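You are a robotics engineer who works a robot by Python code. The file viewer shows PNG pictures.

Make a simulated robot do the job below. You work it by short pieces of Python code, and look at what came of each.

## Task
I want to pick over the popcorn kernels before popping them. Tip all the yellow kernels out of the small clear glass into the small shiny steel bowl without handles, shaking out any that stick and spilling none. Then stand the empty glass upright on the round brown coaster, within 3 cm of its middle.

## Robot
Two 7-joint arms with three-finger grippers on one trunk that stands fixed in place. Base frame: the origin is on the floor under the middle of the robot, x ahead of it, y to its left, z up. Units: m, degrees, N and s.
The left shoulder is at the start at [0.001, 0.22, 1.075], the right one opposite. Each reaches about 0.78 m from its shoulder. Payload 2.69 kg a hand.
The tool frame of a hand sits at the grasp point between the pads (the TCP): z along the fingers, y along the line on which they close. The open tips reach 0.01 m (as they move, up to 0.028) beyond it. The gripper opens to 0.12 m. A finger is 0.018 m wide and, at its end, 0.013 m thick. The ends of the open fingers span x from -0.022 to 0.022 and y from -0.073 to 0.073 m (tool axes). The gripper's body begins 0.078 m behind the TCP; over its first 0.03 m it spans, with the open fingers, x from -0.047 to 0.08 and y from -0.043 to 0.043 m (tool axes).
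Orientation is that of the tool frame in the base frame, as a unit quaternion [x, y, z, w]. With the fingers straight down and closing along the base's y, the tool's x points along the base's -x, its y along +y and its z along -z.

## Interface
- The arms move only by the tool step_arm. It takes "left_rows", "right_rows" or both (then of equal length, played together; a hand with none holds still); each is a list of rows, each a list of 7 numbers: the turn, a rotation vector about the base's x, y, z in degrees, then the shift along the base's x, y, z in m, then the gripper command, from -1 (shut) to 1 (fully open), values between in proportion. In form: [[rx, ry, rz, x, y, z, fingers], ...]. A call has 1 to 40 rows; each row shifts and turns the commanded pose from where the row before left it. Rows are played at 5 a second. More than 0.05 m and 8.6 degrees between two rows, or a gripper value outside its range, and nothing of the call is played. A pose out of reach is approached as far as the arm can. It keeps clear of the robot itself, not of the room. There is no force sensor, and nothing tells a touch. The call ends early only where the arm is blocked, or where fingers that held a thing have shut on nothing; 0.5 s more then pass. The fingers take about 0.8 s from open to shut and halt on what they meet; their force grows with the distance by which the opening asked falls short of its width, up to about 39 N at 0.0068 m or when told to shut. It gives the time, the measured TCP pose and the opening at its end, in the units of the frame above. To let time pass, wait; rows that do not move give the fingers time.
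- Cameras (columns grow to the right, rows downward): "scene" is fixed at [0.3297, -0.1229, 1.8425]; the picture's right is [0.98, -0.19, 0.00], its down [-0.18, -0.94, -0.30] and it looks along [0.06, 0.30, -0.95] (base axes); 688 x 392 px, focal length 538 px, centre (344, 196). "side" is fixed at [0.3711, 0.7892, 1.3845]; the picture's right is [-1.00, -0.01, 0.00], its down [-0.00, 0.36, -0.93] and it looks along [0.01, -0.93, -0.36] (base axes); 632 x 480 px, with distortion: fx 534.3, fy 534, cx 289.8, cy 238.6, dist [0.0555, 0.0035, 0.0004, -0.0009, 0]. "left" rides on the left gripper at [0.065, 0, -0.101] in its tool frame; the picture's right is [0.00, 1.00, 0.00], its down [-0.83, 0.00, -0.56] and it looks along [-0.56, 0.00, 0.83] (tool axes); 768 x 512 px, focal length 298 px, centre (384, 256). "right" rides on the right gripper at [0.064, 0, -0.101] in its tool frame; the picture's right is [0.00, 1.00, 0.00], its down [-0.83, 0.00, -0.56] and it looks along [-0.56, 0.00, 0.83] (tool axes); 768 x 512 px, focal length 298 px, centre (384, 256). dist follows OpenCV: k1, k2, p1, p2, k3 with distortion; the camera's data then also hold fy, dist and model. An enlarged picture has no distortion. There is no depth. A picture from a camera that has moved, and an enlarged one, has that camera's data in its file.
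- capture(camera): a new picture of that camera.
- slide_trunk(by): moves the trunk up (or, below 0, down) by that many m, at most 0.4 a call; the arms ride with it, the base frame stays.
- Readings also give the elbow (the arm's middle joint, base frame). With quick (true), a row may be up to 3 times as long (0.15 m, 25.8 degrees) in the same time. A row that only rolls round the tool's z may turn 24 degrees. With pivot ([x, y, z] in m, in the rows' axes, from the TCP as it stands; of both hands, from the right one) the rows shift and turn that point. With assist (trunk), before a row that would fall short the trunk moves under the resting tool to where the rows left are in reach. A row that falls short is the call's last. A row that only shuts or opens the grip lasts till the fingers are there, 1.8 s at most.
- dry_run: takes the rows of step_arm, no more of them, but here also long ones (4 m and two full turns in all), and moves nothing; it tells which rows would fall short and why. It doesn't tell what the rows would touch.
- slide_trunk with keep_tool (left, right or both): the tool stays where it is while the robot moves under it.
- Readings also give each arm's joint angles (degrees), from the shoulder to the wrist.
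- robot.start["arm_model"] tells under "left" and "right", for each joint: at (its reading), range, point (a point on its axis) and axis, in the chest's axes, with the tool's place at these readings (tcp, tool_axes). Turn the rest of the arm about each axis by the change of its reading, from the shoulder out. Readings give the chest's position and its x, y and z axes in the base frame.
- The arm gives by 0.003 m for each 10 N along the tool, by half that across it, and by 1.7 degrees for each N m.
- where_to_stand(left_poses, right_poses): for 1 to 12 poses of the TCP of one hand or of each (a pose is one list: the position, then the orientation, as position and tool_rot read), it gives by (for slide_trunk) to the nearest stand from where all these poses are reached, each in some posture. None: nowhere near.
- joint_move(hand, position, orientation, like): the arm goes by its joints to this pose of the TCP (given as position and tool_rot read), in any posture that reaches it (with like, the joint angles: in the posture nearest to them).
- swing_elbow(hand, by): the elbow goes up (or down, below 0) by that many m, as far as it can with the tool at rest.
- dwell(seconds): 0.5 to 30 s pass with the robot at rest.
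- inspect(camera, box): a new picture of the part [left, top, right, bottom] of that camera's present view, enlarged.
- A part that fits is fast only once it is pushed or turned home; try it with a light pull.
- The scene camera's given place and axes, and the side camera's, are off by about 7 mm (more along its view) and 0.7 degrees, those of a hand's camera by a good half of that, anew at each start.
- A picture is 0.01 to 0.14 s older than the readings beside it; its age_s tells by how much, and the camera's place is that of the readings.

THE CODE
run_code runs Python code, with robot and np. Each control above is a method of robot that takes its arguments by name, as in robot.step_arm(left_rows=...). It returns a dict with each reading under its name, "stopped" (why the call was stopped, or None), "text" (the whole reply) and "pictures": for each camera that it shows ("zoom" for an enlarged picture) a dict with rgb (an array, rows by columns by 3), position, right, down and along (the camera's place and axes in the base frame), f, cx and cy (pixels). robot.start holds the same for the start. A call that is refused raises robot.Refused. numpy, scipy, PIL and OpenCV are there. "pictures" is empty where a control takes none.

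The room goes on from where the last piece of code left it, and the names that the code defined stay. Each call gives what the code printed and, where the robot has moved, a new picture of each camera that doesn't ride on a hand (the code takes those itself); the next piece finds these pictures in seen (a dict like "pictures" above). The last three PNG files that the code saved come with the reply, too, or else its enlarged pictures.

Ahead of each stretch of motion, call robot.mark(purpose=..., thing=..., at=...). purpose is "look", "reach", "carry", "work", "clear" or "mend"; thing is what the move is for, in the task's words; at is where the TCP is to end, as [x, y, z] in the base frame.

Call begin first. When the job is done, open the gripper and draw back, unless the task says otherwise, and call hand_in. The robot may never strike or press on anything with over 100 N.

Request:
begin()

```text
The code runs in /workdir/runs/start0.
clock: 0.0
left_position: [0.282, 0.1966, 1.2363]
left_tool_rot: [0.0, 1.0, 0.0, 0.001]
left_grip_width: 0.1202
left_joint angles: [168.1, 30.0, 60.3, 77.0, -35.0, -115.2, 43.3]
left_elbow: [0.0981, 0.3441, 1.3245]
right_position: [0.2742, -0.0585, 1.2355]
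right_tool_rot: [0.0, 1.0, -0.001, 0.001]
right_grip_width: 0.1197
right_joint angles: [161.4, 12.0, 72.3, 68.0, -30.6, -111.9, 58.0]
right_elbow: [0.1379, -0.2538, 1.3335]
trunk travel left (down, up): [-0.438, 0.0]
chest position: [-0.0187, 0.0021, 1.078]
chest axes: [[0.9924, -0.0004, -0.1234], [0.0004, 1.0, 0.0], [0.1234, 0.0, 0.9924]]
at 0 s; pictures: scene, side
```

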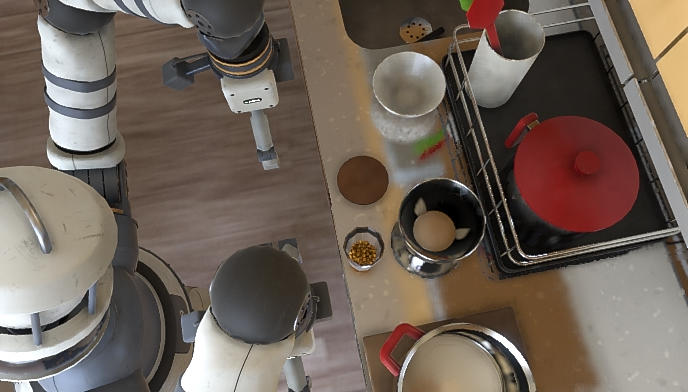

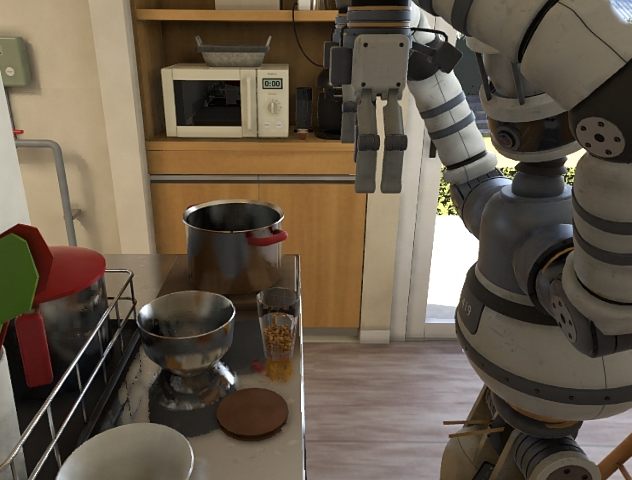

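```python
import json
from PIL import Image
print(robot.start.keys())
print(json.dumps(robot.start['arm_model'],default=str)[:5000])
for c,p in robot.start['pictures'].items():
    print(c,{k:v for k,v in p.items() if k!='rgb'})
z1=robot.inspect(camera='scene',box=[320,140,500,290])
z2=robot.inspect(camera='side',box=[120,265,330,450])
for z in (z1,z2):
    print({k:(v if k!='rgb' else v.shape) for k,v in z['pictures']['zoom'].items()})
Image.fromarray(z1['pictures']['zoom']['rgb']).save('a.png')
Image.fromarray(z2['pictures']['zoom']['rgb']).save('b.png')
```

```text
dict_keys(['stopped', 'text', 'clock', 'left_position', 'left_tool_rot', 'left_grip_width', 'left_joint angles', 'left_elbow', 'right_position', 'right_tool_rot', 'right_grip_width', 'right_joint angles', 'right_elbow', 'trunk travel left (down, up)', 'chest position', 'chest axes', 'pictures', 'arm_model'])
{"left": {"at": [168.09, 30.05, 60.25, 77.0, -34.99, -115.17, 43.28], "range": [[-66.0, 170.0], [-23.0, 147.0], [-147.0, 147.0], [2.0, 144.0], [-164.0, 164.0], [-115.0, 115.0], [-172.0, 172.0]], "point": [[0.02, 0.1542, 0.0], [0.02, 0.2202, 0.0], [0.0356, 0.264, 0.074], [0.0883, 0.3448, 0.2558], [0.1413, 0.3101, 0.3206], [0.251, 0.1968, 0.4129], [0.258, 0.1968, 0.3583]], "axis": [[0.0, -1.0, 0.0], [-0.9785, 0.0, 0.2064], [-0.1787, -0.5007, -0.847], [0.7982, 0.4295, -0.4223], [-0.6007, 0.6196, -0.5053], [-0.6795, -0.7286, -0.0856], [-0.1258, 0.0008, 0.9921]], "slides": [false, false, false, false, false, false, false], "tcp": [0.2788, 0.1966, 0.1943], "tool_axes": [[-0.9921, -0.001, -0.1258], [-0.0009, 1.0, -0.0009], [0.1258, -0.0008, -0.9921]]}, "right": {"at": [161.38, 11.96, 72.35, 68.02, -30.55, -111.92, 57.99], "range": [[-66.0, 170.0], [-23.0, 147.0], [-147.0, 147.0], [2.0, 144.0], [-164.0, 164.0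], [-115.0, 115.0], [-172.0, 172.0]], "point": [[0.02, -0.1542, 0.0], [0.02, -0.2202, 0.0], [0.0473, -0.2383, 0.081], [0.1209, -0.2542, 0.2725], [0.1634, -0.2018, 0.333], [0.2441, -0.0579, 0.4117], [0.251, -0.058, 0.3571]], "axis": [[0.0, -1.0, 0.0], [0.9477, 0.0, -0.3193], [0.3123, -0.2072, 0.9271], [-0.883, 0.2967, 0.3638], [0.4418, 0.787, 0.4306], [0.841, -0.5305, 0.1066], [0.1249, -0.0014, -0.9922]], "slides": [false, false, false, false, false, false, false], "tcp": [0.2716, -0.0582, 0.193], "tool_axes": [[-0.9922, 0.0004, -0.1249], [0.0006, 1.0, -0.0014], [0.1249, -0.0014, -0.9922]]}}
scene {'position': array([ 0.3297, -0.1229,  1.8425]), 'right': array([ 0.9815, -0.1913,  0.    ]), 'down': array([-0.1823, -0.9352, -0.3037]), 'along': array([ 0.0581,  0.298 , -0.9528]), 'f': 538.5, 'cx': 344.0, 'cy': 196.0, 'age_s': 0.04}
right {'position': array([ 0.21  , -0.0596,  1.3371]), 'right': array([-0.0032,  1.    , -0.0012]), 'down': array([0.8303, 0.0033, 0.5572]), 'along': array([ 5.572e-01,  8.000e-04, -8.303e-01]), 'f': 297.6, 'cx': 384.0, 'cy': 256.0, 'age_s': 0.05}
left {'position': array([0.2168, 0.1955, 1.3371]), 'right': array([ 5.6e-03,  1.0e+00, -8.0e-04]), 'down': array([ 0.8299, -0.0042,  0.5579]), 'along': array([ 0.5579, -0.0038, -0.8299]), 'f': 297.6, 'cx': 384.0, 'cy': 256.0, 'age_s': 0.031}
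side {'position': array([0.3711, 0.7892, 1.3845]), 'right': array([-0.9999, -0.0103,  0.    ]), 'down': array([-0.0037,  0.3589, -0.9334]), 'along': array([ 0.0096, -0.9333, -0.3589]), 'f': 534.3, 'cx': 289.8, 'cy': 238.6, 'fy': 534.0, 'dist': array([ 0.0555,  0.0035,  0.0004, -0.0009,  0.    ]), 'model': 'radial', 'age_s': 0.024}
{'position': array([ 0.3297, -0.1229,  1.8425]), 'right': array([ 0.9815, -0.1913,  0.    ]), 'down': array([-0.1823, -0.9352, -0.3037]), 'along': array([ 0.0581,  0.298 , -0.9528]), 'f': 1407.3, 'cx': 171.5, 'cy': 146.3, 'age_s': 0.04, 'rgb': (392, 688, 3)}
{'position': array([0.3711, 0.7892, 1.3845]), 'right': array([-0.9999, -0.0103,  0.    ]), 'down': array([-0.0037,  0.3589, -0.9334]), 'along': array([ 0.0096, -0.9333, -0.3589]), 'f': 1395.4, 'cx': 483.6, 'cy': -68.6, 'age_s': 0.024, 'rgb': (479, 632, 3)}
at 0 s; pictures: a.png, b.png
```

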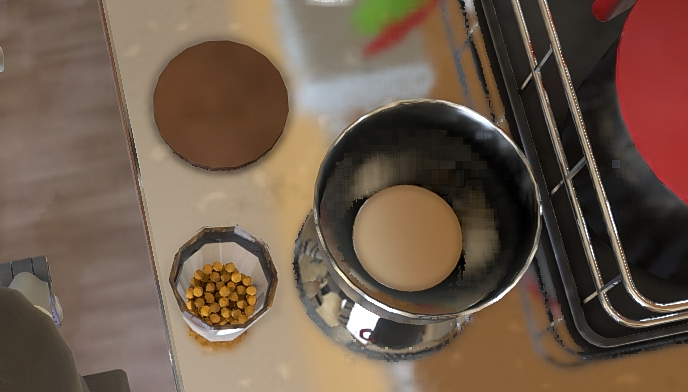

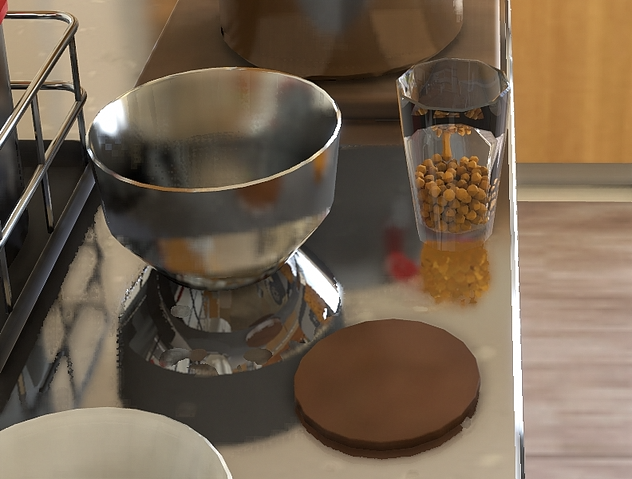

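```python
P={}
for c in ['left','right']:
    P[c]=robot.capture(camera=c)['pictures'][c]
    Image.fromarray(P[c]['rgb']).save(c+'.png')
```

```text
at 0 s; pictures: left.png, right.png
```

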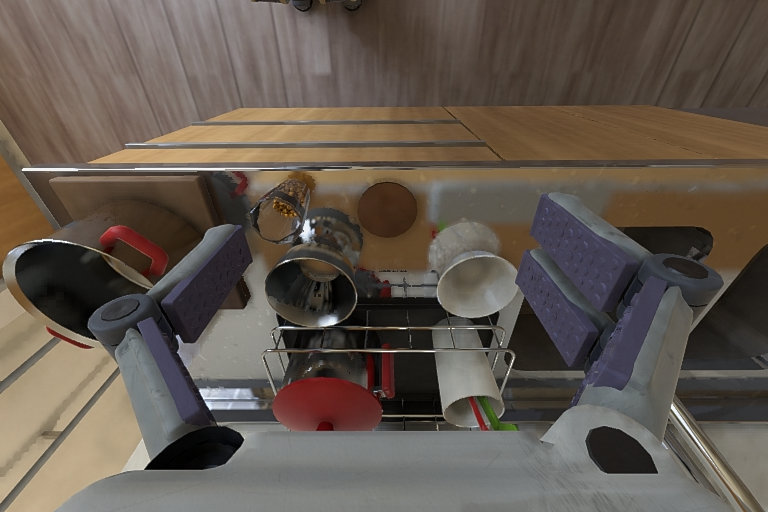

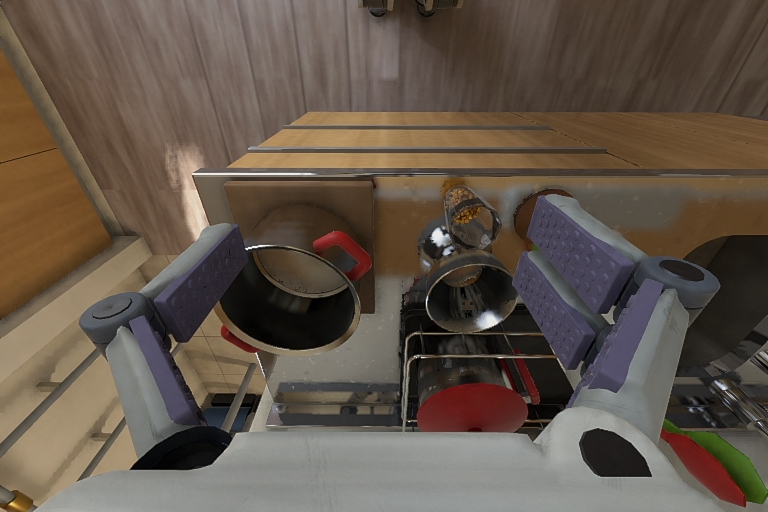

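```python
P['sc1']=z1['pictures']['zoom'];P['sd1']=z2['pictures']['zoom']
def zoom(cam,box,name,scale=1):
    p=robot.inspect(camera=cam,box=box)['pictures']['zoom']
    P[name]=p
    im=Image.fromarray(p['rgb'])
    if scale!=1: im=im.resize((int(im.width*scale),int(im.height*scale)),Image.LANCZOS)
    im.save(name+'.png')
    return p
zoom('scene',[325,218,405,282],'scg',2)
zoom('side',[235,282,325,366],'sdg',2)
```

```text
at 0 s; pictures: scg.png, sdg.png
```

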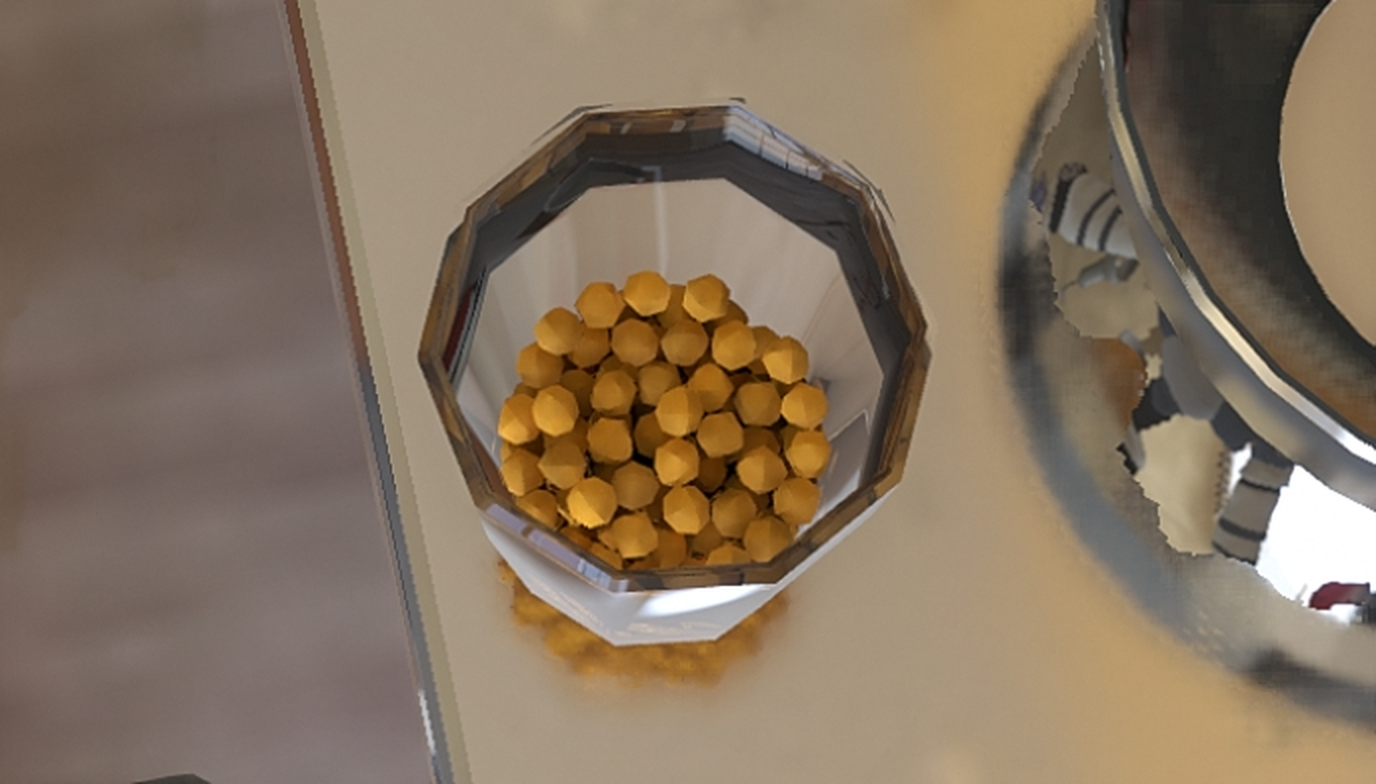

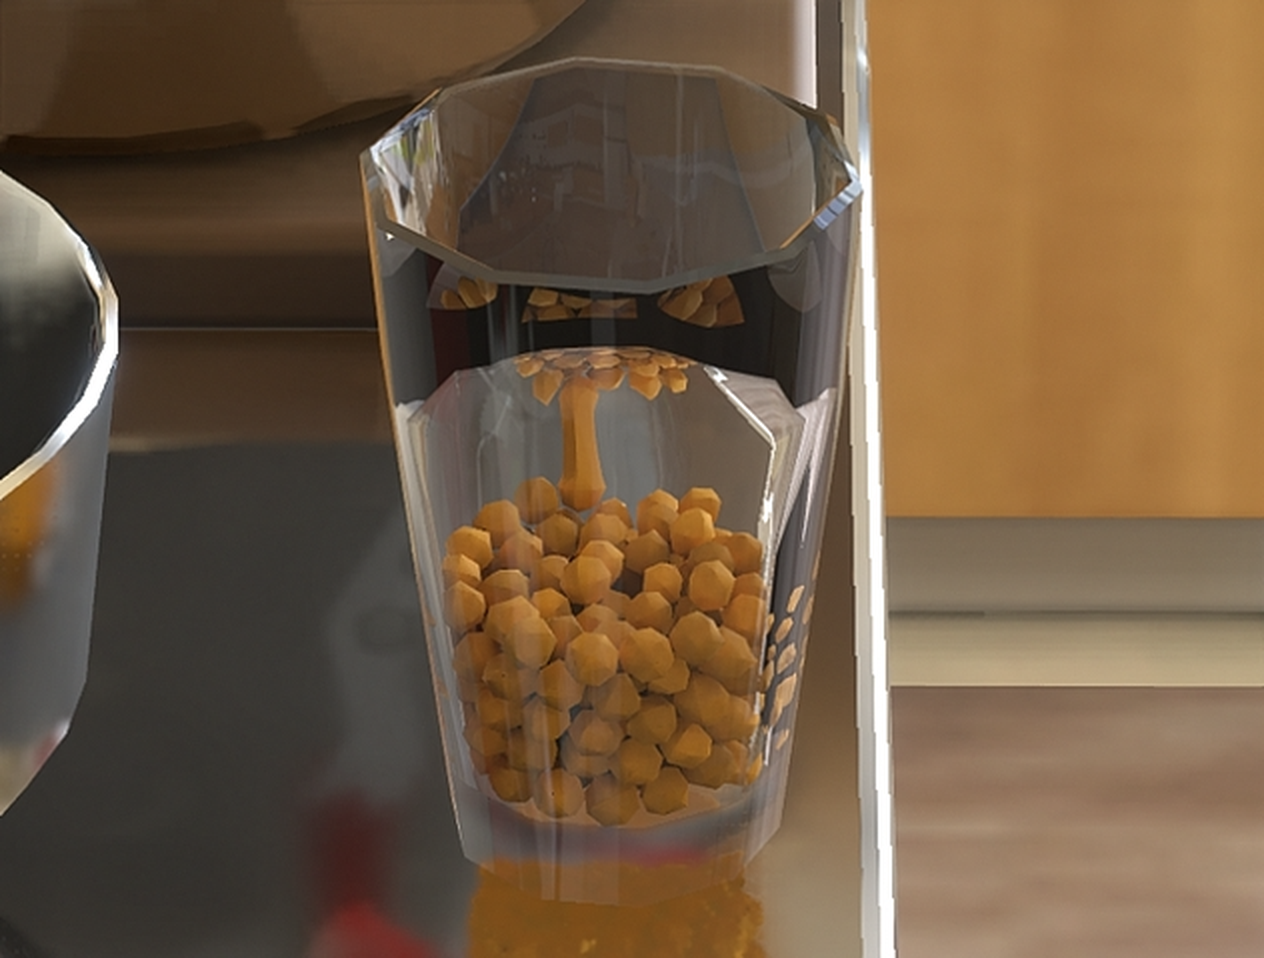

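```python
zoom('left',[235,160,430,335],'lz',1.5)
zoom('right',[405,170,585,340],'rz',1.5)
for n in ['lz','rz','scg','sdg']: print(n,{k:(v if k!='rgb' else v.shape) for k,v in P[n].items()})
```

```text
lz {'position': array([0.2168, 0.1955, 1.3371]), 'right': array([ 5.6e-03,  1.0e+00, -8.0e-04]), 'down': array([ 0.8299, -0.0042,  0.5579]), 'along': array([ 0.5579, -0.0038, -0.8299]), 'f': 870.7, 'cx': 534.7, 'cy': 280.9, 'age_s': 0.031, 'rgb': (512, 768, 3)}
rz {'position': array([ 0.21  , -0.0596,  1.3371]), 'right': array([-0.0032,  1.    , -0.0012]), 'down': array([0.8303, 0.0033, 0.5572]), 'along': array([ 5.572e-01,  8.000e-04, -8.303e-01]), 'f': 896.3, 'cx': 49.7, 'cy': 259.0, 'age_s': 0.05, 'rgb': (512, 768, 3)}
scg {'position': array([ 0.3297, -0.1229,  1.8425]), 'right': array([ 0.9815, -0.1913,  0.    ]), 'down': array([-0.1823, -0.9352, -0.3037]), 'along': array([ 0.0581,  0.298 , -0.9528]), 'f': 3298.3, 'cx': 215.4, 'cy': -134.8, 'age_s': 0.04, 'rgb': (392, 688, 3)}
sdg {'position': array([0.3711, 0.7892, 1.3845]), 'right': array([-0.9999, -0.0103,  0.    ]), 'down': array([-0.0037,  0.3589, -0.9334]), 'along': array([ 0.0096, -0.9333, -0.3589]), 'f': 3058.3, 'cx': 371.8, 'cy': -248.3, 'age_s': 0.024, 'rgb': (479, 632, 3)}
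at 0 s; pictures: lz.png, rz.png
```

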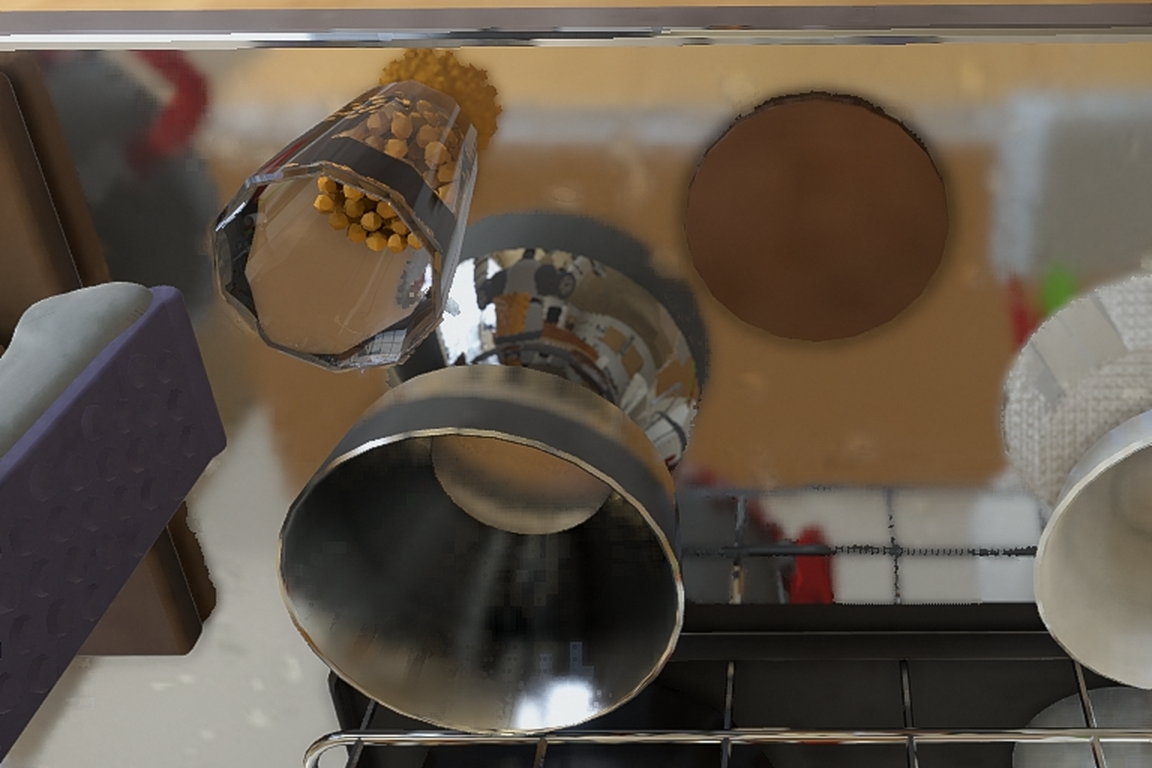

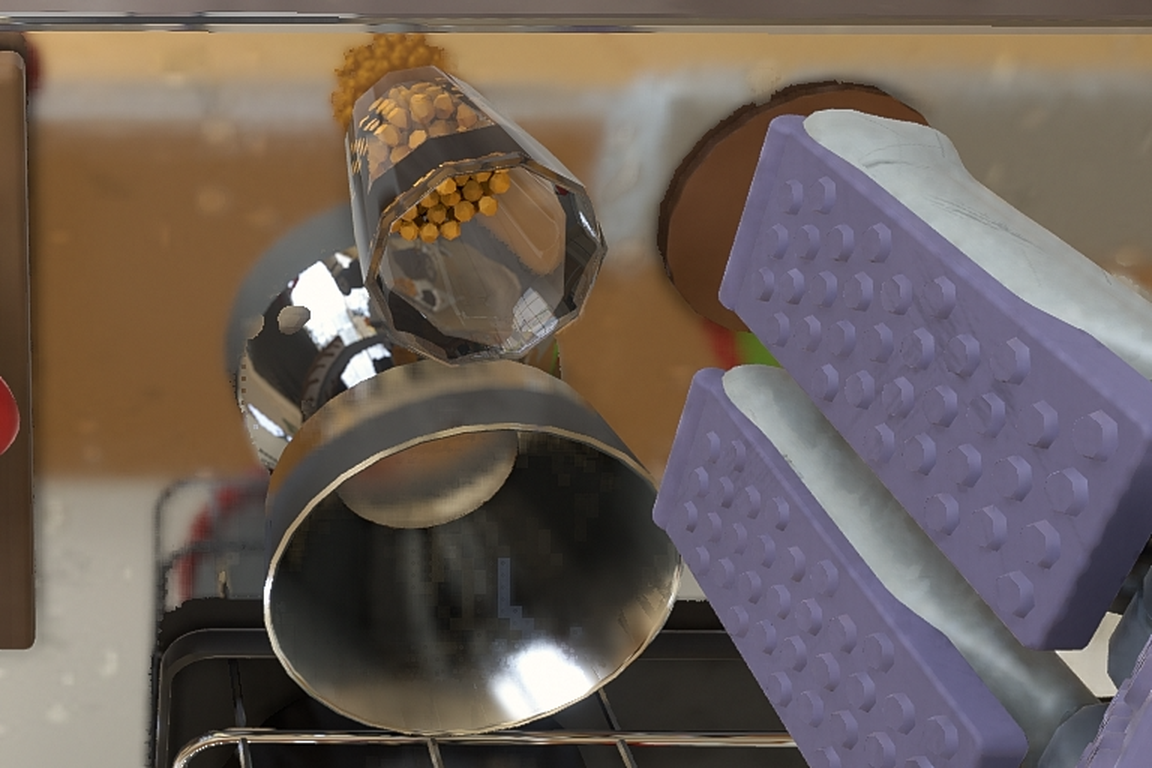

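```python
from scipy.optimize import least_squares
from scipy.spatial.transform import Rotation as Rot
def ray(p,u,v):
    d=p['along']+p['right']*(u-p['cx'])/p['f']+p['down']*(v-p['cy'])/p.get('fy',p['f'])
    return d/np.linalg.norm(d)
def onz(p,u,v,z):
    d=ray(p,u,v);return p['position']+d*(z-p['position'][2])/d[2]
def proj(p,X):
    d=np.asarray(X)-p['position'];w=d@p['along']
    return np.stack([p['cx']+p['f']*(d@p['right'])/w,p['cy']+p.get('fy',p['f'])*(d@p['down'])/w],-1)
def tri(obs):
    A=np.zeros((3,3));b=np.zeros(3)
    for p,u,v in obs:
        d=ray(p,u,v);M=np.eye(3)-np.outer(d,d);A+=M;b+=M@p['position']
    X=np.linalg.solve(A,b)
    return X,[np.round(np.linalg.norm(np.cross(X-p['position'],ray(p,u,v))),4) for p,u,v in obs]
def fitc(obs,x0):
    def res(x):
        r=[]
        for n,s,pts in obs:
            for u,v in pts:
                X=onz(P[n],u/s,v/s,x[2]);r.append(np.hypot(*(X[:2]-x[:2]))-x[3])
        return np.array(r)
    o=least_squares(res,x0);print(np.round(o.x,4),'rms',np.sqrt(np.mean(o.fun**2)).round(4))
    for n,s,pts in obs:
        X=np.array([onz(P[n],u/s,v/s,o.x[2]) for u,v in pts])
        q=least_squares(lambda c:np.hypot(X[:,0]-c[0],X[:,1]-c[1])-c[2],[o.x[0],o.x[1],o.x[3]])
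        print('  ',n,q.x.round(4),np.abs(q.fun).max().round(4))
    return o.x
G=[('scg',2,[(420,357),(460,215),(580,108),(740,100),(875,185),(930,345),(900,480),(775,583),(615,590),(478,505)]),
('sdg',2,[(362,155),(440,88),(578,58),(722,66),(835,118),(862,188),(790,255),(655,292),(495,282),(380,228)]),
('lz',1.5,[(214,228),(248,178),(322,160),(392,190),(443,255),(443,320),(402,364),(335,371),(262,340),(216,282)]),
('rz',1.5,[(367,285),(385,215),(440,165),(520,152),(583,185),(606,250),(582,315),(522,358),(450,364),(390,338)])]
B=[('lz',1.5,[(280,570),(300,495),(350,452),(450,430),(550,452),(640,510),(683,595),(655,675),(600,715),(520,733),(420,720),(330,665)]),
('rz',1.5,[(265,600),(290,530),(370,460),(500,425),(600,445),(680,570),(640,650),(560,712),(450,735),(350,712),(285,660)]),
('sd1',1,[(88,140),(130,90),(230,67),(310,85),(341,120),(300,168),(200,190),(120,178)]),
('sc1',1,[(314,205),(428,99),(541,210),(430,319)])]
C=[('lz',1.5,[(687,215),(720,135),(820,98),(915,140),(948,215),(910,300),(820,341),(730,305)]),
('sc1',1,[(153,103),(220,40),(289,103),(220,168)]),
('sd1',1,[(294,383),(390,319),(480,378),(385,443)]),
('rz',1.5,[(667,235),(690,170),(750,118),(830,91),(690,305)])]
for nm,o in [('glass',G),('bowl',B),('coaster',C)]:
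    print(nm);fitc(o,[.4,.1,.95,.04]);print(' hands only');fitc([k for k in o if k[0] in('lz','rz')],[.4,.1,.95,.04])
```

```text
glass
[0.3931 0.0548 1.0047 0.034 ] rms 0.0035
   scg [0.3962 0.0513 0.0334] 0.0007
   sdg [0.3967 0.0521 0.0344] 0.0005
   lz [0.3884 0.0601 0.0335] 0.0008
   rz [0.3909 0.0558 0.0339] 0.001
 hands only
[0.3926 0.0578 0.9992 0.0343] rms 0.0011
   lz [0.3913 0.0579 0.0341] 0.0008
   rz [0.3939 0.0577 0.0344] 0.0011
bowl
[0.5285 0.0781 0.9893 0.0711] rms 0.0035
   lz [0.5239 0.0808 0.0701] 0.0011
   rz [0.5281 0.0788 0.071 ] 0.002
   sd1 [0.5343 0.0749 0.0724] 0.0027
   sc1 [0.5318 0.0745 0.0714] 0.0002
 hands only
[0.5277 0.0798 0.9872 0.071 ] rms 0.0018
   lz [0.5257 0.0801 0.0705] 0.0011
   rz [0.53   0.0797 0.0714] 0.002
coaster
[0.4239 0.1975 0.9075 0.0475] rms 0.0027
   lz [0.4204 0.1993 0.047 ] 0.0014
   sc1 [0.427  0.1942 0.0478] 0.0001
   sd1 [0.4273 0.1954 0.0486] 0.0004
   rz [0.424  0.198  0.0469] 0.0006
 hands only
[0.4225 0.1993 0.9059 0.0471] rms 0.0014
   lz [0.4212 0.1993 0.0472] 0.0014
   rz [0.4248 0.199  0.0471] 0.0006
at 0 s; pictures: none, as the robot has not moved
```

```python
import cv2
for n,s,pts in G:
    X=np.array([onz(P[n],u/s,v/s,1.002) for u,v in pts]);c=X.mean(0)
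    a=np.degrees(np.arctan2(X[:,1]-c[1],X[:,0]-c[0]))
    print(n,c.round(4),np.round(a%36,0), np.degrees(np.angle(np.exp(1j*np.radians(a*10)).mean()))/10)
# base of glass in the side zoom
for z in (0.895,0.9,0.905):
    print(z,[onz(P['sdg'],u/2,v/2,z).round(4) for u,v in [(465,858),(545,898),(650,905),(742,872),(780,826)]])
    print(z,[onz(P['scg'],u/2,v/2,z).round(4) for u,v in [(615,644),(717,639),(525,585)]])
S=robot.start['pictures']
def und(u,v):
    p=S['side'];K=np.array([[p['f'],0,p['cx']],[0,p['fy'],p['cy']],[0,0,1]])
    return cv2.undistortPoints(np.array([[[u,v]]],float),K,p['dist'],P=K)[0,0]
print('pot handle',tri([(S['scene'],392,337),(S['side'],*und(270,239)),(P['right'],358,245),(P['left'],140,240)]))
print('rack corner',tri([(S['side'],*und(131,272)),(P['right'],408,336),(P['left'],274,329)]))
print('red lid knob',tri([(S['scene'],586,162),(P['left'],325,428)]))
print('edge',[onz(P['right'],u,v,0.9).round(3) for u,v in [(300,175),(450,175),(450,169)]],[onz(S['scene'],u,v,0.9).round(3) for u,v in [(340,265),(318,150)]])
print('white bowl',tri([(S['scene'],409,84),(P['left'],477,284)]))

AM=robot.start['arm_model']
CP=np.array(robot.start['chest position']);CA=np.array(robot.start['chest axes']).T
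def fk(h,q,CP=CP,CA=CA):
    m=AM[h];R=np.eye(3);t=np.zeros(3);pts=[]
    for i in range(7):
        p=np.array(m['point'][i]);a=np.array(m['axis'][i]);a=a/np.linalg.norm(a)
        pts.append(CP+CA@(R@p+t))
        Ri=Rot.from_rotvec(a*np.radians(q[i]-m['at'][i])).as_matrix()
        t=R@(p-Ri@p)+t;R=R@Ri
    return CP+CA@(R@np.array(m['tcp'])+t),CA@R@np.array(m['tool_axes']).T,np.array(pts)
print(fk('right',AM['right']['at']))
print(fk('right',[0,0,0,90,0,0,0]))
print(fk('left',[0,0,0,90,0,0,0]))
```

```text
scg [0.3963 0.0516 1.002 ] [28. 29. 28. 28. 28. 25. 29. 28. 28. 28.] -7.917546097099016
sdg [0.3966 0.047  1.002 ] [29. 27. 28. 30. 28. 28. 27. 29. 30. 29.] -7.570219484222859
lz [0.3895 0.0582 1.002 ] [29. 29. 27. 30. 27. 26. 27. 28. 25. 24.] -9.000979440073248
rz [0.3925 0.0564 1.002 ] [29. 26. 29. 30. 30. 27. 27. 28. 28. 28.] -7.739010026921707
0.895 [array([0.4181, 0.0507, 0.895 ]), array([0.4064, 0.0605, 0.895 ]), array([0.3917, 0.062 , 0.895 ]), array([0.3789, 0.0538, 0.895 ]), array([0.3736, 0.0422, 0.895 ])]
0.895 [array([0.3871, 0.0325, 0.895 ]), array([0.4017, 0.0304, 0.895 ]), array([0.376 , 0.0434, 0.895 ])]
0.9 [array([0.4176, 0.0582, 0.9   ]), array([0.406 , 0.0679, 0.9   ]), array([0.3914, 0.0695, 0.9   ]), array([0.3788, 0.0613, 0.9   ]), array([0.3736, 0.0498, 0.9   ])]
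0.9 [array([0.3868, 0.0317, 0.9   ]), array([0.4013, 0.0296, 0.9   ]), array([0.3758, 0.0425, 0.9   ])]
0.905 [array([0.4172, 0.0658, 0.905 ]), array([0.4057, 0.0754, 0.905 ]), array([0.3912, 0.0769, 0.905 ]), array([0.3787, 0.0688, 0.905 ]), array([0.3735, 0.0574, 0.905 ])]
0.905 [array([0.3865, 0.0308, 0.905 ]), array([0.4009, 0.0287, 0.905 ]), array([0.3755, 0.0416, 0.905 ])]
pot handle (array([ 0.40422442, -0.09440542,  1.03625387]), [np.float64(0.0019), np.float64(0.0132), np.float64(0.0077), np.float64(0.0082)])
rack corner (array([ 0.62539783, -0.01177569,  0.98930113]), [np.float64(0.0303), np.float64(0.012), np.float64(0.0216)])
red lid knob (array([0.7438039 , 0.0947092 , 1.08139758]), [np.float64(0.0036), np.float64(0.0036)])
edge [array([ 0.358, -0.185,  0.9  ]), array([0.357, 0.039, 0.9  ]), array([0.348, 0.038, 0.9  ])] [array([0.356, 0.048, 0.9  ]), array([0.356, 0.271, 0.9  ])]
white bowl (array([0.54887622, 0.3565098 , 0.93261574]), [np.float64(0.0006), np.float64(0.0006)])
(array([ 0.27462876, -0.05620864,  1.23601776]), array([[-1.00007178e+00,  8.22680000e-04,  1.51272000e-03],
       [ 7.96880000e-04,  9.99999760e-01, -1.44996000e-03],
       [-1.51328000e-03, -1.46340000e-03, -1.00007194e+00]]), array([[ 1.08632000e-03, -1.52108000e-01,  1.07553200e+00],
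       [ 1.05992000e-03, -2.18108000e-01,  1.07553200e+00],
       [ 3.81406000e-02, -2.36218920e-01,  1.15254758e+00],
       [ 1.34805980e-01, -2.52148360e-01,  1.33350994e+00],
       [ 1.84469640e-01, -1.99765360e-01,  1.38830564e+00],
       [ 2.74325460e-01, -5.58976400e-02,  1.45644914e+00],
       [ 2.74435340e-01, -5.60004000e-02,  1.40141264e+00]]))
(array([-0.5519749 , -0.21787035,  0.82234667]), array([[ 1.23344821e-01,  2.62805091e-04, -9.92438589e-01],
       [-1.26167934e-04,  1.00000120e+00,  3.12642497e-04],
       [ 9.92437586e-01,  1.23597879e-04,  1.23344416e-01]]), array([[ 1.08632000e-03, -1.52108000e-01,  1.07553200e+00],
       [ 1.05992000e-03, -2.18108000e-01,  1.07553200e+00],
       [-9.73026940e-03, -2.18101831e-01,  9.88824889e-01],
       [-6.29168897e-02, -2.18134168e-01,  7.90036519e-01],
       [-1.51832733e-01, -2.18076735e-01,  7.72517064e-01],
       [-3.33233746e-01, -2.17936006e-01,  7.95098011e-01],
       [-3.87849589e-01, -2.17953559e-01,  8.01891261e-01]]))
(array([-0.5517411 ,  0.22244425,  0.82216644]), array([[ 1.23216848e-01,  3.65524356e-04, -9.92467368e-01],
       [ 2.69220759e-05,  1.00000082e+00,  3.47521500e-04],
       [ 9.92467626e-01, -1.66149575e-05,  1.23217611e-01]]), array([[ 0.00120968,  0.156292  ,  1.075532  ],
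       [ 0.00123608,  0.222292  ,  1.075532  ],
       [-0.00954109,  0.22233442,  0.98880079],
       [-0.06278796,  0.22232423,  0.78999044],
       [-0.15170618,  0.22239147,  0.77248678],
       [-0.33304636,  0.22235129,  0.79504475],
       [-0.38767919,  0.22245456,  0.80180214]]))
at 0 s; pictures: none, as the robot has not moved
```

```python
def Rg(a,ph=0,up=True):
    a,ph=np.radians([a,ph]);z=np.array([np.cos(a)*np.cos(ph),np.sin(a)*np.cos(ph),-np.sin(ph)])
    y=np.array([-np.sin(a),np.cos(a),0])*(-1 if up else 1)
    return np.column_stack([np.cross(y,z),y,z])
def ik(h,p,R,q0,w=1e-4):
    lo,hi=np.array(AM[h]['range']).T
    q0=np.clip(q0,lo+.01,hi-.01)
    def r(q):
        pp,RR,_=fk(h,q)
        return np.r_[(pp-p)*5,Rot.from_matrix(RR@R.T).as_rotvec(),w*np.radians(q-q0)]
    o=least_squares(r,q0,bounds=(lo,hi),max_nfev=60)
    return o.x,np.linalg.norm(o.fun[:6])
def row(p0,R0,p1,R1,g):
    return [*map(float,Rot.from_matrix(R1@R0.T).as_rotvec(degrees=True)),*map(float,np.array(p1)-p0),float(g)]
def rows_of(poses,g):
    return [row(*poses[i],*poses[i+1],g) for i in range(len(poses)-1)]
def pose(r,h): return np.array(r[h+'_position']),Rot.from_quat(r[h+'_tool_rot']).as_matrix()
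GL=np.array([0.393,0.056,0.9]);BW=np.array([0.529,0.078,0.988]);CO=np.array([0.424,0.198,0.907])
for h,a in [('right',28),('right',64),('left',-44),('left',-8),('left',-80)]:
  for up in (True,False):
    for sg in (-1,1):
        R=Rg(a,0,up);z=R[:,2];g=GL+[0,0,0.06]
        ps=[pose(robot.start,h),(g-0.09*z+[0,0,0.03],R),(g,R),(g+[0,0,0.12],R)]
        for t in (45,90,140): ps.append((BW+[0,0,0.08],Rot.from_rotvec(z*np.radians(t*sg)).as_matrix()@R))
        try:
            d=robot.dry_run(**{h+'_rows':rows_of(ps,1)})
            print(h,a,up,sg,d['text'])
        except Exception as e: print(h,a,up,sg,e)
```

```text
right 28 True -1 right hand would fall short: row 1, 2, 3 (row 1: joint 1, 4 at its end (1 is at the shoulder); short by 0.095 m and 59.0 degrees; another posture of the arm reaches the last pose; with assist the robot looks for a place from which the rows are in reach)
right 28 True 1 right hand would fall short: row 1, 2, 3 (row 1: joint 1, 4 at its end (1 is at the shoulder); short by 0.095 m and 59.0 degrees; another posture of the arm reaches the last pose; with assist the robot looks for a place from which the rows are in reach)
right 28 False -1 right hand would fall short: row 1, 2, 3, 4, 5, 6 (row 1: joint 4 at its end (1 is at the shoulder); short by 0.095 m and 34.0 degrees; another posture of the arm reaches the last pose; with assist the robot looks for a place from which the rows are in reach)
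right 28 False 1 right hand would fall short: row 1, 2, 3, 4, 5, 6 (row 1: joint 4 at its end (1 is at the shoulder); short by 0.095 m and 34.0 degrees; another posture of the arm reaches the last pose; with assist the robot looks for a place from which the rows are in reach)
right 64 True -1 every row is in reach
right 64 True 1 every row is in reach
right 64 False -1 right hand would fall short: row 1 (row 1: joint 4 at its end (1 is at the shoulder); short by 0.084 m and 35.0 degrees; another posture of the arm reaches the last pose; with assist the robot looks for a place from which the rows are in reach)
right 64 False 1 right hand would fall short: row 1 (row 1: joint 4 at its end (1 is at the shoulder); short by 0.084 m and 35.0 degrees; another posture of the arm reaches the last pose; with assist the robot looks for a place from which the rows are in reach)
left -44 True -1 left hand would fall short: row 1, 2, 3 (row 1: joint 4 at its end (1 is at the shoulder); short by 0.038 m and 23.0 degrees; another posture of the arm reaches the last pose; with assist the robot looks for a place from which the rows are in reach)
left -44 True 1 left hand would fall short: row 1, 2, 3 (row 1: joint 4 at its end (1 is at the shoulder); short by 0.038 m and 23.0 degrees; another posture of the arm reaches the last pose; with assist the robot looks for a place from which the rows are in reach)
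left -44 False -1 left hand would fall short: row 1, 2, 3, 4 (row 1: joint 4 at its end (1 is at the shoulder); short by 0.115 m and 43.0 degrees; another posture of the arm reaches the last pose; with assist the robot looks for a place from which the rows are in reach)
left -44 False 1 left hand would fall short: row 1, 2, 3, 4 (row 1: joint 4 at its end (1 is at the shoulder); short by 0.115 m and 43.0 degrees; another posture of the arm reaches the last pose; with assist the robot looks for a place from which the rows are in reach)
left -8 True -1 left hand would fall short: row 1, 2, 3, 4, 5, 6 (row 1: joint 4 at its end (1 is at the shoulder); short by 0.124 m and 78.0 degrees; another posture of the arm reaches the last pose; with assist the robot looks for a place from which the rows are in reach)
left -8 True 1 left hand would fall short: row 1, 2, 3, 4, 5, 6 (row 1: joint 4 at its end (1 is at the shoulder); short by 0.124 m and 78.0 degrees; another posture of the arm reaches the last pose; with assist the robot looks for a place from which the rows are in reach)
left -8 False -1 left hand would fall short: row 1, 2, 3, 4, 5, 6 (row 1: joint 4 at its end (1 is at the shoulder); short by 0.128 m and 41.0 degrees; another posture of the arm reaches the last pose; with assist the robot looks for a place from which the rows are in reach)
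left -8 False 1 left hand would fall short: row 1, 2, 3, 4, 5, 6 (row 1: joint 4 at its end (1 is at the shoulder); short by 0.128 m and 41.0 degrees; another posture of the arm reaches the last pose; with assist the robot looks for a place from which the rows are in reach)
left -80 True -1 left hand would fall short: row 6 (row 6: joint 7 at its end (1 is at the shoulder); short by 0.0 m and 22.0 degrees; another posture of the arm reaches the last pose; with assist the robot looks for a place from which the rows are in reach)
left -80 True 1 every row is in reach
left -80 False -1 every row is in reach
left -80 False 1 left hand would fall short: row 6 (row 6: joint 3, 7 at its end (1 is at the shoulder); short by 0.001 m and 30.0 degrees; another posture of the arm reaches the last pose; with assist the robot looks for a place from which the rows are in reach)
at 0 s; pictures: scene, side
```

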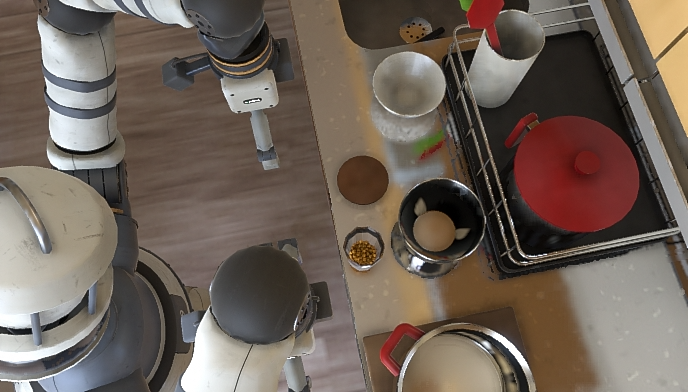

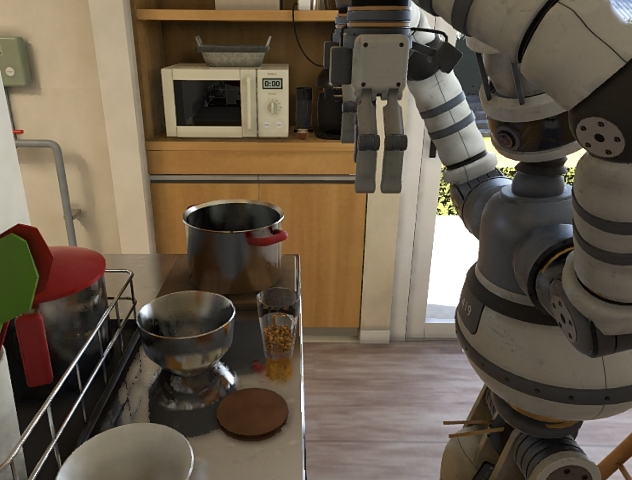

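```python
zoom('right',[195,205,405,365],'rpot',1.5)
zoom('scene',[350,290,550,392],'scpot',1.5)
zoom('side',[160,185,310,300],'sdpot',1.5)
rng=np.random.default_rng(0)
def sols(h,p,R,n=25):
    out=[]
    lo,hi=np.array(AM[h]['range']).T
    for i in range(n):
        q,e=ik(h,p,R,rng.uniform(lo,hi))
        if e<2e-3: out.append(q)
    return sorted(out,key=lambda q:fk(h,q)[2][3][2])
for h,a in [('left',-80),('left',-44),('right',64),('right',28)]:
    print(h,a)
    for q in sols(h,GL+[0,0,.05],Rg(a,15)): print('  ',q.round(0),fk(h,q)[2][3].round(3))
```

```text
left -80
   [ 48.  49. 140. 111. 113.  48. -48.] [0.153 0.429 0.934]
   [ 48.  49. 140. 111. -67. -48. 132.] [0.153 0.429 0.935]
   [ 63.  56. 120. 111. -53. -38. 123.] [0.16  0.45  0.984]
   [ 76.  59. 103. 111. -39. -32. 113.] [0.166 0.457 1.019]
   [ 80.  59.  97. 111. -35. -30. 109.] [0.168 0.458 1.029]
   [ 82.  59.  95. 111. -33. -30. 108.] [0.169 0.459 1.033]
   [ 82.  59.  95. 111. 148.  30. -72.] [0.169 0.459 1.034]
   [ 83.  59.  94. 111. 149.  29. -73.] [0.169 0.459 1.036]
   [ 95.  59.  79. 111. 164.  27. -86.] [0.175 0.458 1.064]
   [ 114.   54.   54.  111. -164.   27. -114.] [0.186 0.446 1.115]
   [117.  53.  51. 111.  21. -27.  62.] [0.188 0.443 1.123]
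   [ 117.   53.   50.  111. -158.   28. -119.] [0.188 0.442 1.125]
   [123.  50.  42. 111.  33. -30.  52.] [0.193 0.433 1.144]
   [ -55.  132. -141.  111. -143.   31. -131.] [0.195 0.428 1.152]
   [ 126.   47.   36.  111. -138.   32. -134.] [0.197 0.423 1.16 ]
   [127.  46.  35. 111.  44. -33.  44.] [0.198 0.42  1.164]
   [128.  45.  34. 111.  45. -34.  43.] [0.199 0.418 1.166]
   [ 129.   44.   32.  111. -133.   35. -139.] [0.201 0.414 1.171]
   [ 131.  -23.  -29.  111.  -73.  106. -155.] [0.243 0.121 1.206]
   [ 138.   24.   10.  111. -107.   55. -155.] [0.221 0.338 1.23 ]
left -44
   [ 40.  50. 136. 139.  29.  45.  35.] [0.128 0.433 0.917]
   [  57.   58.  116.  139. -162.  -39. -127.] [0.146 0.455 0.972]
   [  59.   58.  114.  139. -162.  -39. -125.] [0.147 0.456 0.976]
   [ 61.  59. 112. 139.  16.  39.  57.] [0.149 0.457 0.982]
   [  62.   59.  111.  139. -164.  -39. -122.] [0.149 0.457 0.984]
   [ 63.  59. 110. 139.  15.  38.  59.] [0.15  0.458 0.987]
   [ 68.  60. 105. 139.  13.  38.  63.] [0.154 0.46  0.998]
   [ 78.  61.  93. 139.   7.  37.  72.] [0.161 0.462 1.023]
   [ 79.  61.  92. 139.   6.  37.  73.] [0.162 0.462 1.025]
   [ 90.  60.  81. 139.   1.  36.  82.] [0.168 0.461 1.049]
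   [ 94.  60.  75. 139.  -2.  36.  87.] [0.171 0.46  1.06 ]
   [ 99.  59.  71. 139.  -5.  37.  90.] [0.174 0.458 1.071]
   [103.  58.  66. 139.  -8.  37.  95.] [0.178 0.456 1.082]
   [ -63.  127. -130.  139.  -17.   39.  110.] [0.188 0.443 1.123]
   [ -62.  127. -131.  139.  162.  -39.  -68.] [0.189 0.441 1.126]
   [119.  52.  47. 139. -19.  40. 113.] [0.19  0.439 1.131]
   [ -61.  128. -133.  139.  -19.   40.  114.] [0.19  0.438 1.132]
   [ -60.  128. -134.  139.  -19.   40.  114.] [0.191 0.438 1.134]
   [121.  51.  45. 139. -20.  40. 116.] [0.192 0.435 1.138]
   [ -55.  132. -140.  139.  -24.   42.  122.] [0.196 0.427 1.154]
   [141.  25.  18. 139. -37.  56. 154.] [0.214 0.338 1.24 ]
   [142.  21.  16. 139. 142. -59. -22.] [0.215 0.321 1.249]
   [ 146.  -16.   -3.  139.  -38.   84. -169.] [0.207 0.143 1.268]
right 64
   [  37.   19.  147.  123. -126.  -57.  172.] [ 0.16  -0.301  0.844]
   [ 66.  40. 111. 123.  46.  30.  24.] [ 0.21  -0.386  0.959]
   [  71.   42.  105.  123. -139.  -27. -148.] [ 0.216 -0.391  0.979]
   [ 72.  42. 104. 123.  41.  26.  32.] [ 0.217 -0.391  0.98 ]
   [ 72.  42. 104. 123.  41.  26.  33.] [ 0.217 -0.392  0.982]
   [ 88.  43.  86. 123.  21.  20.  60.] [ 0.23  -0.395  1.035]
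   [  90.   43.   83.  123. -164.  -19. -113.] [ 0.232 -0.394  1.045]
   [ 91.  43.  83. 123.  16.  19.  67.] [ 0.233 -0.394  1.045]
   [ 93.  42.  80. 123.  11.  18.  73.] [ 0.234 -0.393  1.054]
   [100.  41.  72. 123.  -4.  18.  91.] [ 0.239 -0.389  1.078]
   [107.  39.  64. 123. -19.  19. 110.] [ 0.242 -0.381  1.104]
   [109.  38.  62. 123. 157. -20. -65.] [ 0.243 -0.378  1.112]
   [113.  36.  57. 123. 149. -22. -54.] [ 0.245 -0.37   1.129]
   [ -64.  145. -126.  123.  145.  -23.  -48.] [ 0.246 -0.365  1.14 ]
   [116.  34.  53. 123. 145. -23. -48.] [ 0.246 -0.364  1.141]
   [117.  34.  52. 123. 144. -24. -46.] [ 0.246 -0.362  1.144]
   [ -62.  147. -129.  123.  142.  -25.  -43.] [ 0.247 -0.359  1.15 ]
   [123.  29.  44. 123. 135. -29. -33.] [ 0.247 -0.343  1.173]
   [123.  29.  44. 123. -45.  29. 148.] [ 0.247 -0.342  1.173]
   [123.  29.  44. 123. 135. -29. -32.] [ 0.247 -0.341  1.174]
   [130.  21.  35. 123. 129. -37. -19.] [ 0.246 -0.31   1.207]
   [ 144.  -11.   11.  123.  -52.   67. -170.] [ 0.217 -0.157  1.263]
right 28
   [ 30.   4. 131. 133. -11.  76.  27.] [ 0.131 -0.218  0.814]
   [ 33.   7. 129. 133. -11.  77.  32.] [ 0.146 -0.232  0.822]
   [ 60.  21. 107. 133.  -6.  81.  63.] [ 0.23  -0.295  0.91 ]
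   [ 80.  23.  89. 133.  -1.  83.  83.] [ 0.267 -0.307  0.992]
   [ 88.  22.  81. 133.   1.  83.  91.] [ 0.277 -0.304  1.029]
   [112.  15.  61. 133.   6.  81. 117.] [ 0.283 -0.269  1.135]
at 0 s; pictures: rpot.png, scpot.png, sdpot.png
```

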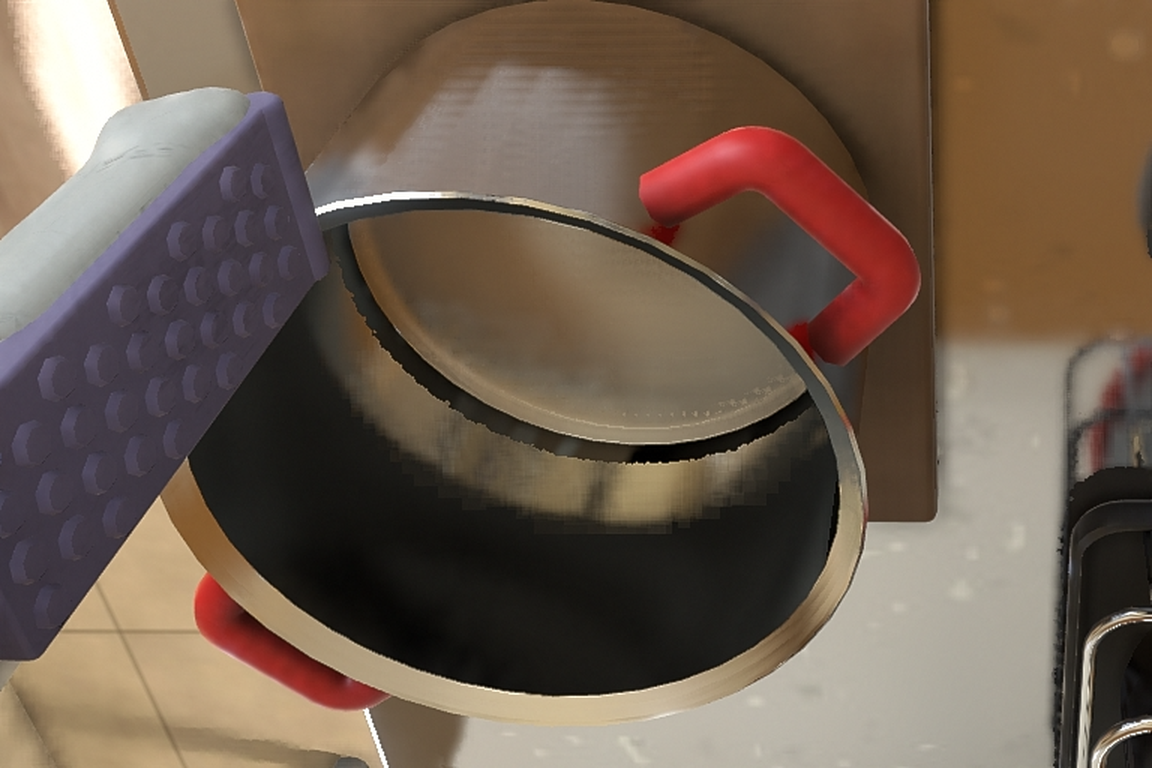

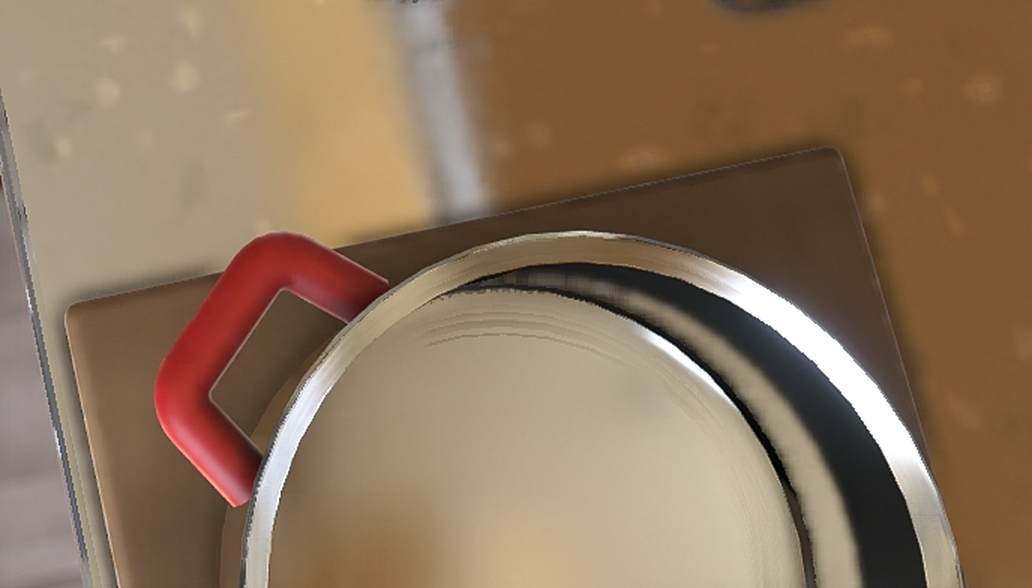

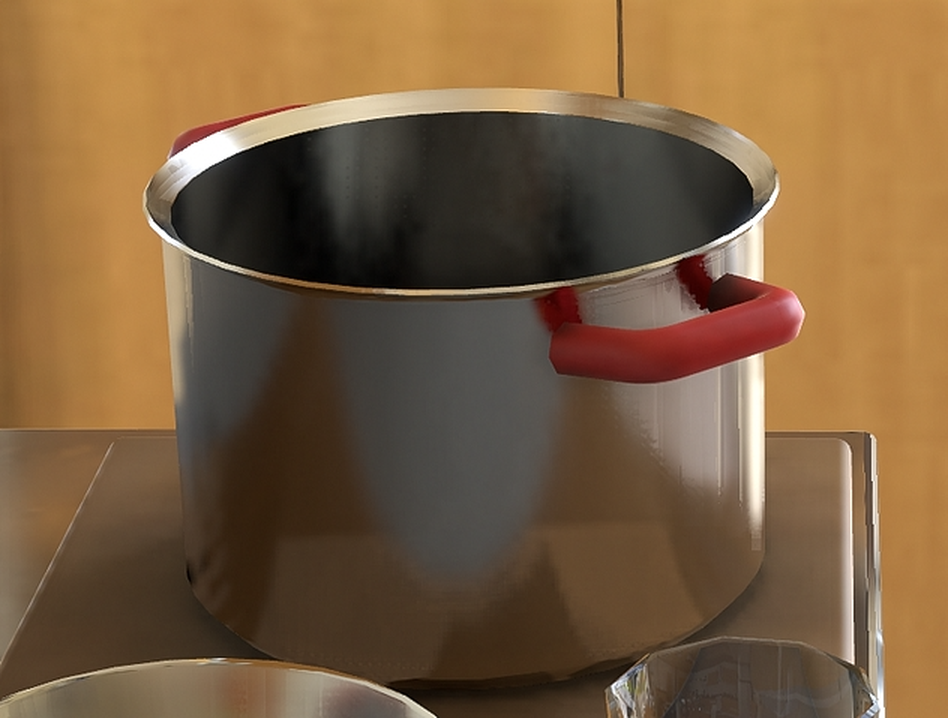

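```python
HG=0.100;RT=0.032;RB=0.0225
def hv(a): return np.array([np.cos(np.radians(a)),np.sin(np.radians(a)),0.])
def Rz(a): return Rot.from_euler('z',a,degrees=True).as_matrix()
def Rax(ax,a): return Rot.from_rotvec(np.array(ax)/np.linalg.norm(ax)*a,degrees=True).as_matrix()
def pourpose(Rgr,tg,lip,dh,tilt,yaw):
    # Rgr,tg: tool axes and TCP in the glass frame (origin base centre, base axes at the grasp)
    d=hv(dh);T=Rax(np.cross([0,0,1],d),tilt)
    base=lip-T@(d*RT+[0,0,HG]);Rgl=T@Rz(yaw)
    return base+Rgl@tg,Rgl@Rgr
def track(h,ps,q):
    out=[]
    for (p0,R0),(p1,R1) in zip(ps[:-1],ps[1:]):
        rv=Rot.from_matrix(R1@R0.T).as_rotvec();n=int(max(np.degrees(np.linalg.norm(rv))/12,np.linalg.norm(p1-p0)/.05))+1
        for s in np.arange(1,n+1)/n:
            q,e=ik(h,p0+s*(p1-p0),Rot.from_rotvec(rv*s).as_matrix()@R0,q,w=1e-2)
        out.append((q,e))
    return out
h='left'
for ph in (15,):
 for yaw in (0,15,30):
  for psi in (90,72,54):
    R=Rg(-80,ph,True);z=R[:,2];tg=np.array([0,0,.05]);g=GL+tg;dh=-80+yaw+psi
    ps=[pose(robot.start,h),(g-0.09*z+[0,0,0.01],R),(g,R),(g+[0,0,0.08],R)]
    for t,lz in ((55,1.06),(90,1.02),(120,1.0),(150,1.0)): ps.append(pourpose(R,tg,np.r_[BW[:2]-0.02*hv(dh)[:2],lz],dh,t,yaw))
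    d=robot.dry_run(left_rows=rows_of(ps,1))
    print(ph,yaw,psi,d['text'])
```

```text
15 0 90 left hand would fall short: row 7 (row 7: joint 7 at its end (1 is at the shoulder); short by 0.028 m and 27.0 degrees; another posture of the arm reaches the last pose; with assist the robot looks for a place from which the rows are in reach)
15 0 72 left hand would fall short: row 6, 7 (row 6: joint 6, 7 at its end (1 is at the shoulder); short by 0.02 m and 23.0 degrees; no clear posture reaches the last pose from here; with assist the robot looks for a place from which the rows are in reach)
15 0 54 left hand would fall short: row 5, 6, 7 (row 5: joint 6 at its end (1 is at the shoulder); short by 0.007 m and 18.0 degrees; no clear posture reaches the last pose from here; with assist the robot looks for a place from which the rows are in reach)
15 15 90 left hand would fall short: row 7 (row 7: joint 7 at its end (1 is at the shoulder); short by 0.014 m and 14.0 degrees; another posture of the arm reaches the last pose; with assist the robot looks for a place from which the rows are in reach)
15 15 72 left hand would fall short: row 6, 7 (row 6: joint 7 at its end (1 is at the shoulder); short by 0.008 m and 11.0 degrees; the last pose is in reach with the trunk moved by -0.05 m; with assist the robot looks for a place from which the rows are in reach)
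15 15 54 left hand would fall short: row 6, 7 (row 6: joint 6, 7 at its end (1 is at the shoulder); short by 0.023 m and 29.0 degrees; no clear posture reaches the last pose from here; with assist the robot looks for a place from which the rows are in reach)
15 30 90 every row is in reach
15 30 72 left hand would fall short: row 6, 7 (row 6: joint 7 at its end (1 is at the shoulder); short by 0.003 m and 4.0 degrees; another posture of the arm reaches the last pose; with assist the robot looks for a place from which the rows are in reach)
15 30 54 left hand would fall short: row 6, 7 (row 6: joint 7 at its end (1 is at the shoulder); short by 0.016 m and 21.0 degrees; no clear posture reaches the last pose from here; with assist the robot looks for a place from which the rows are in reach)
at 0 s; pictures: scene, side
```

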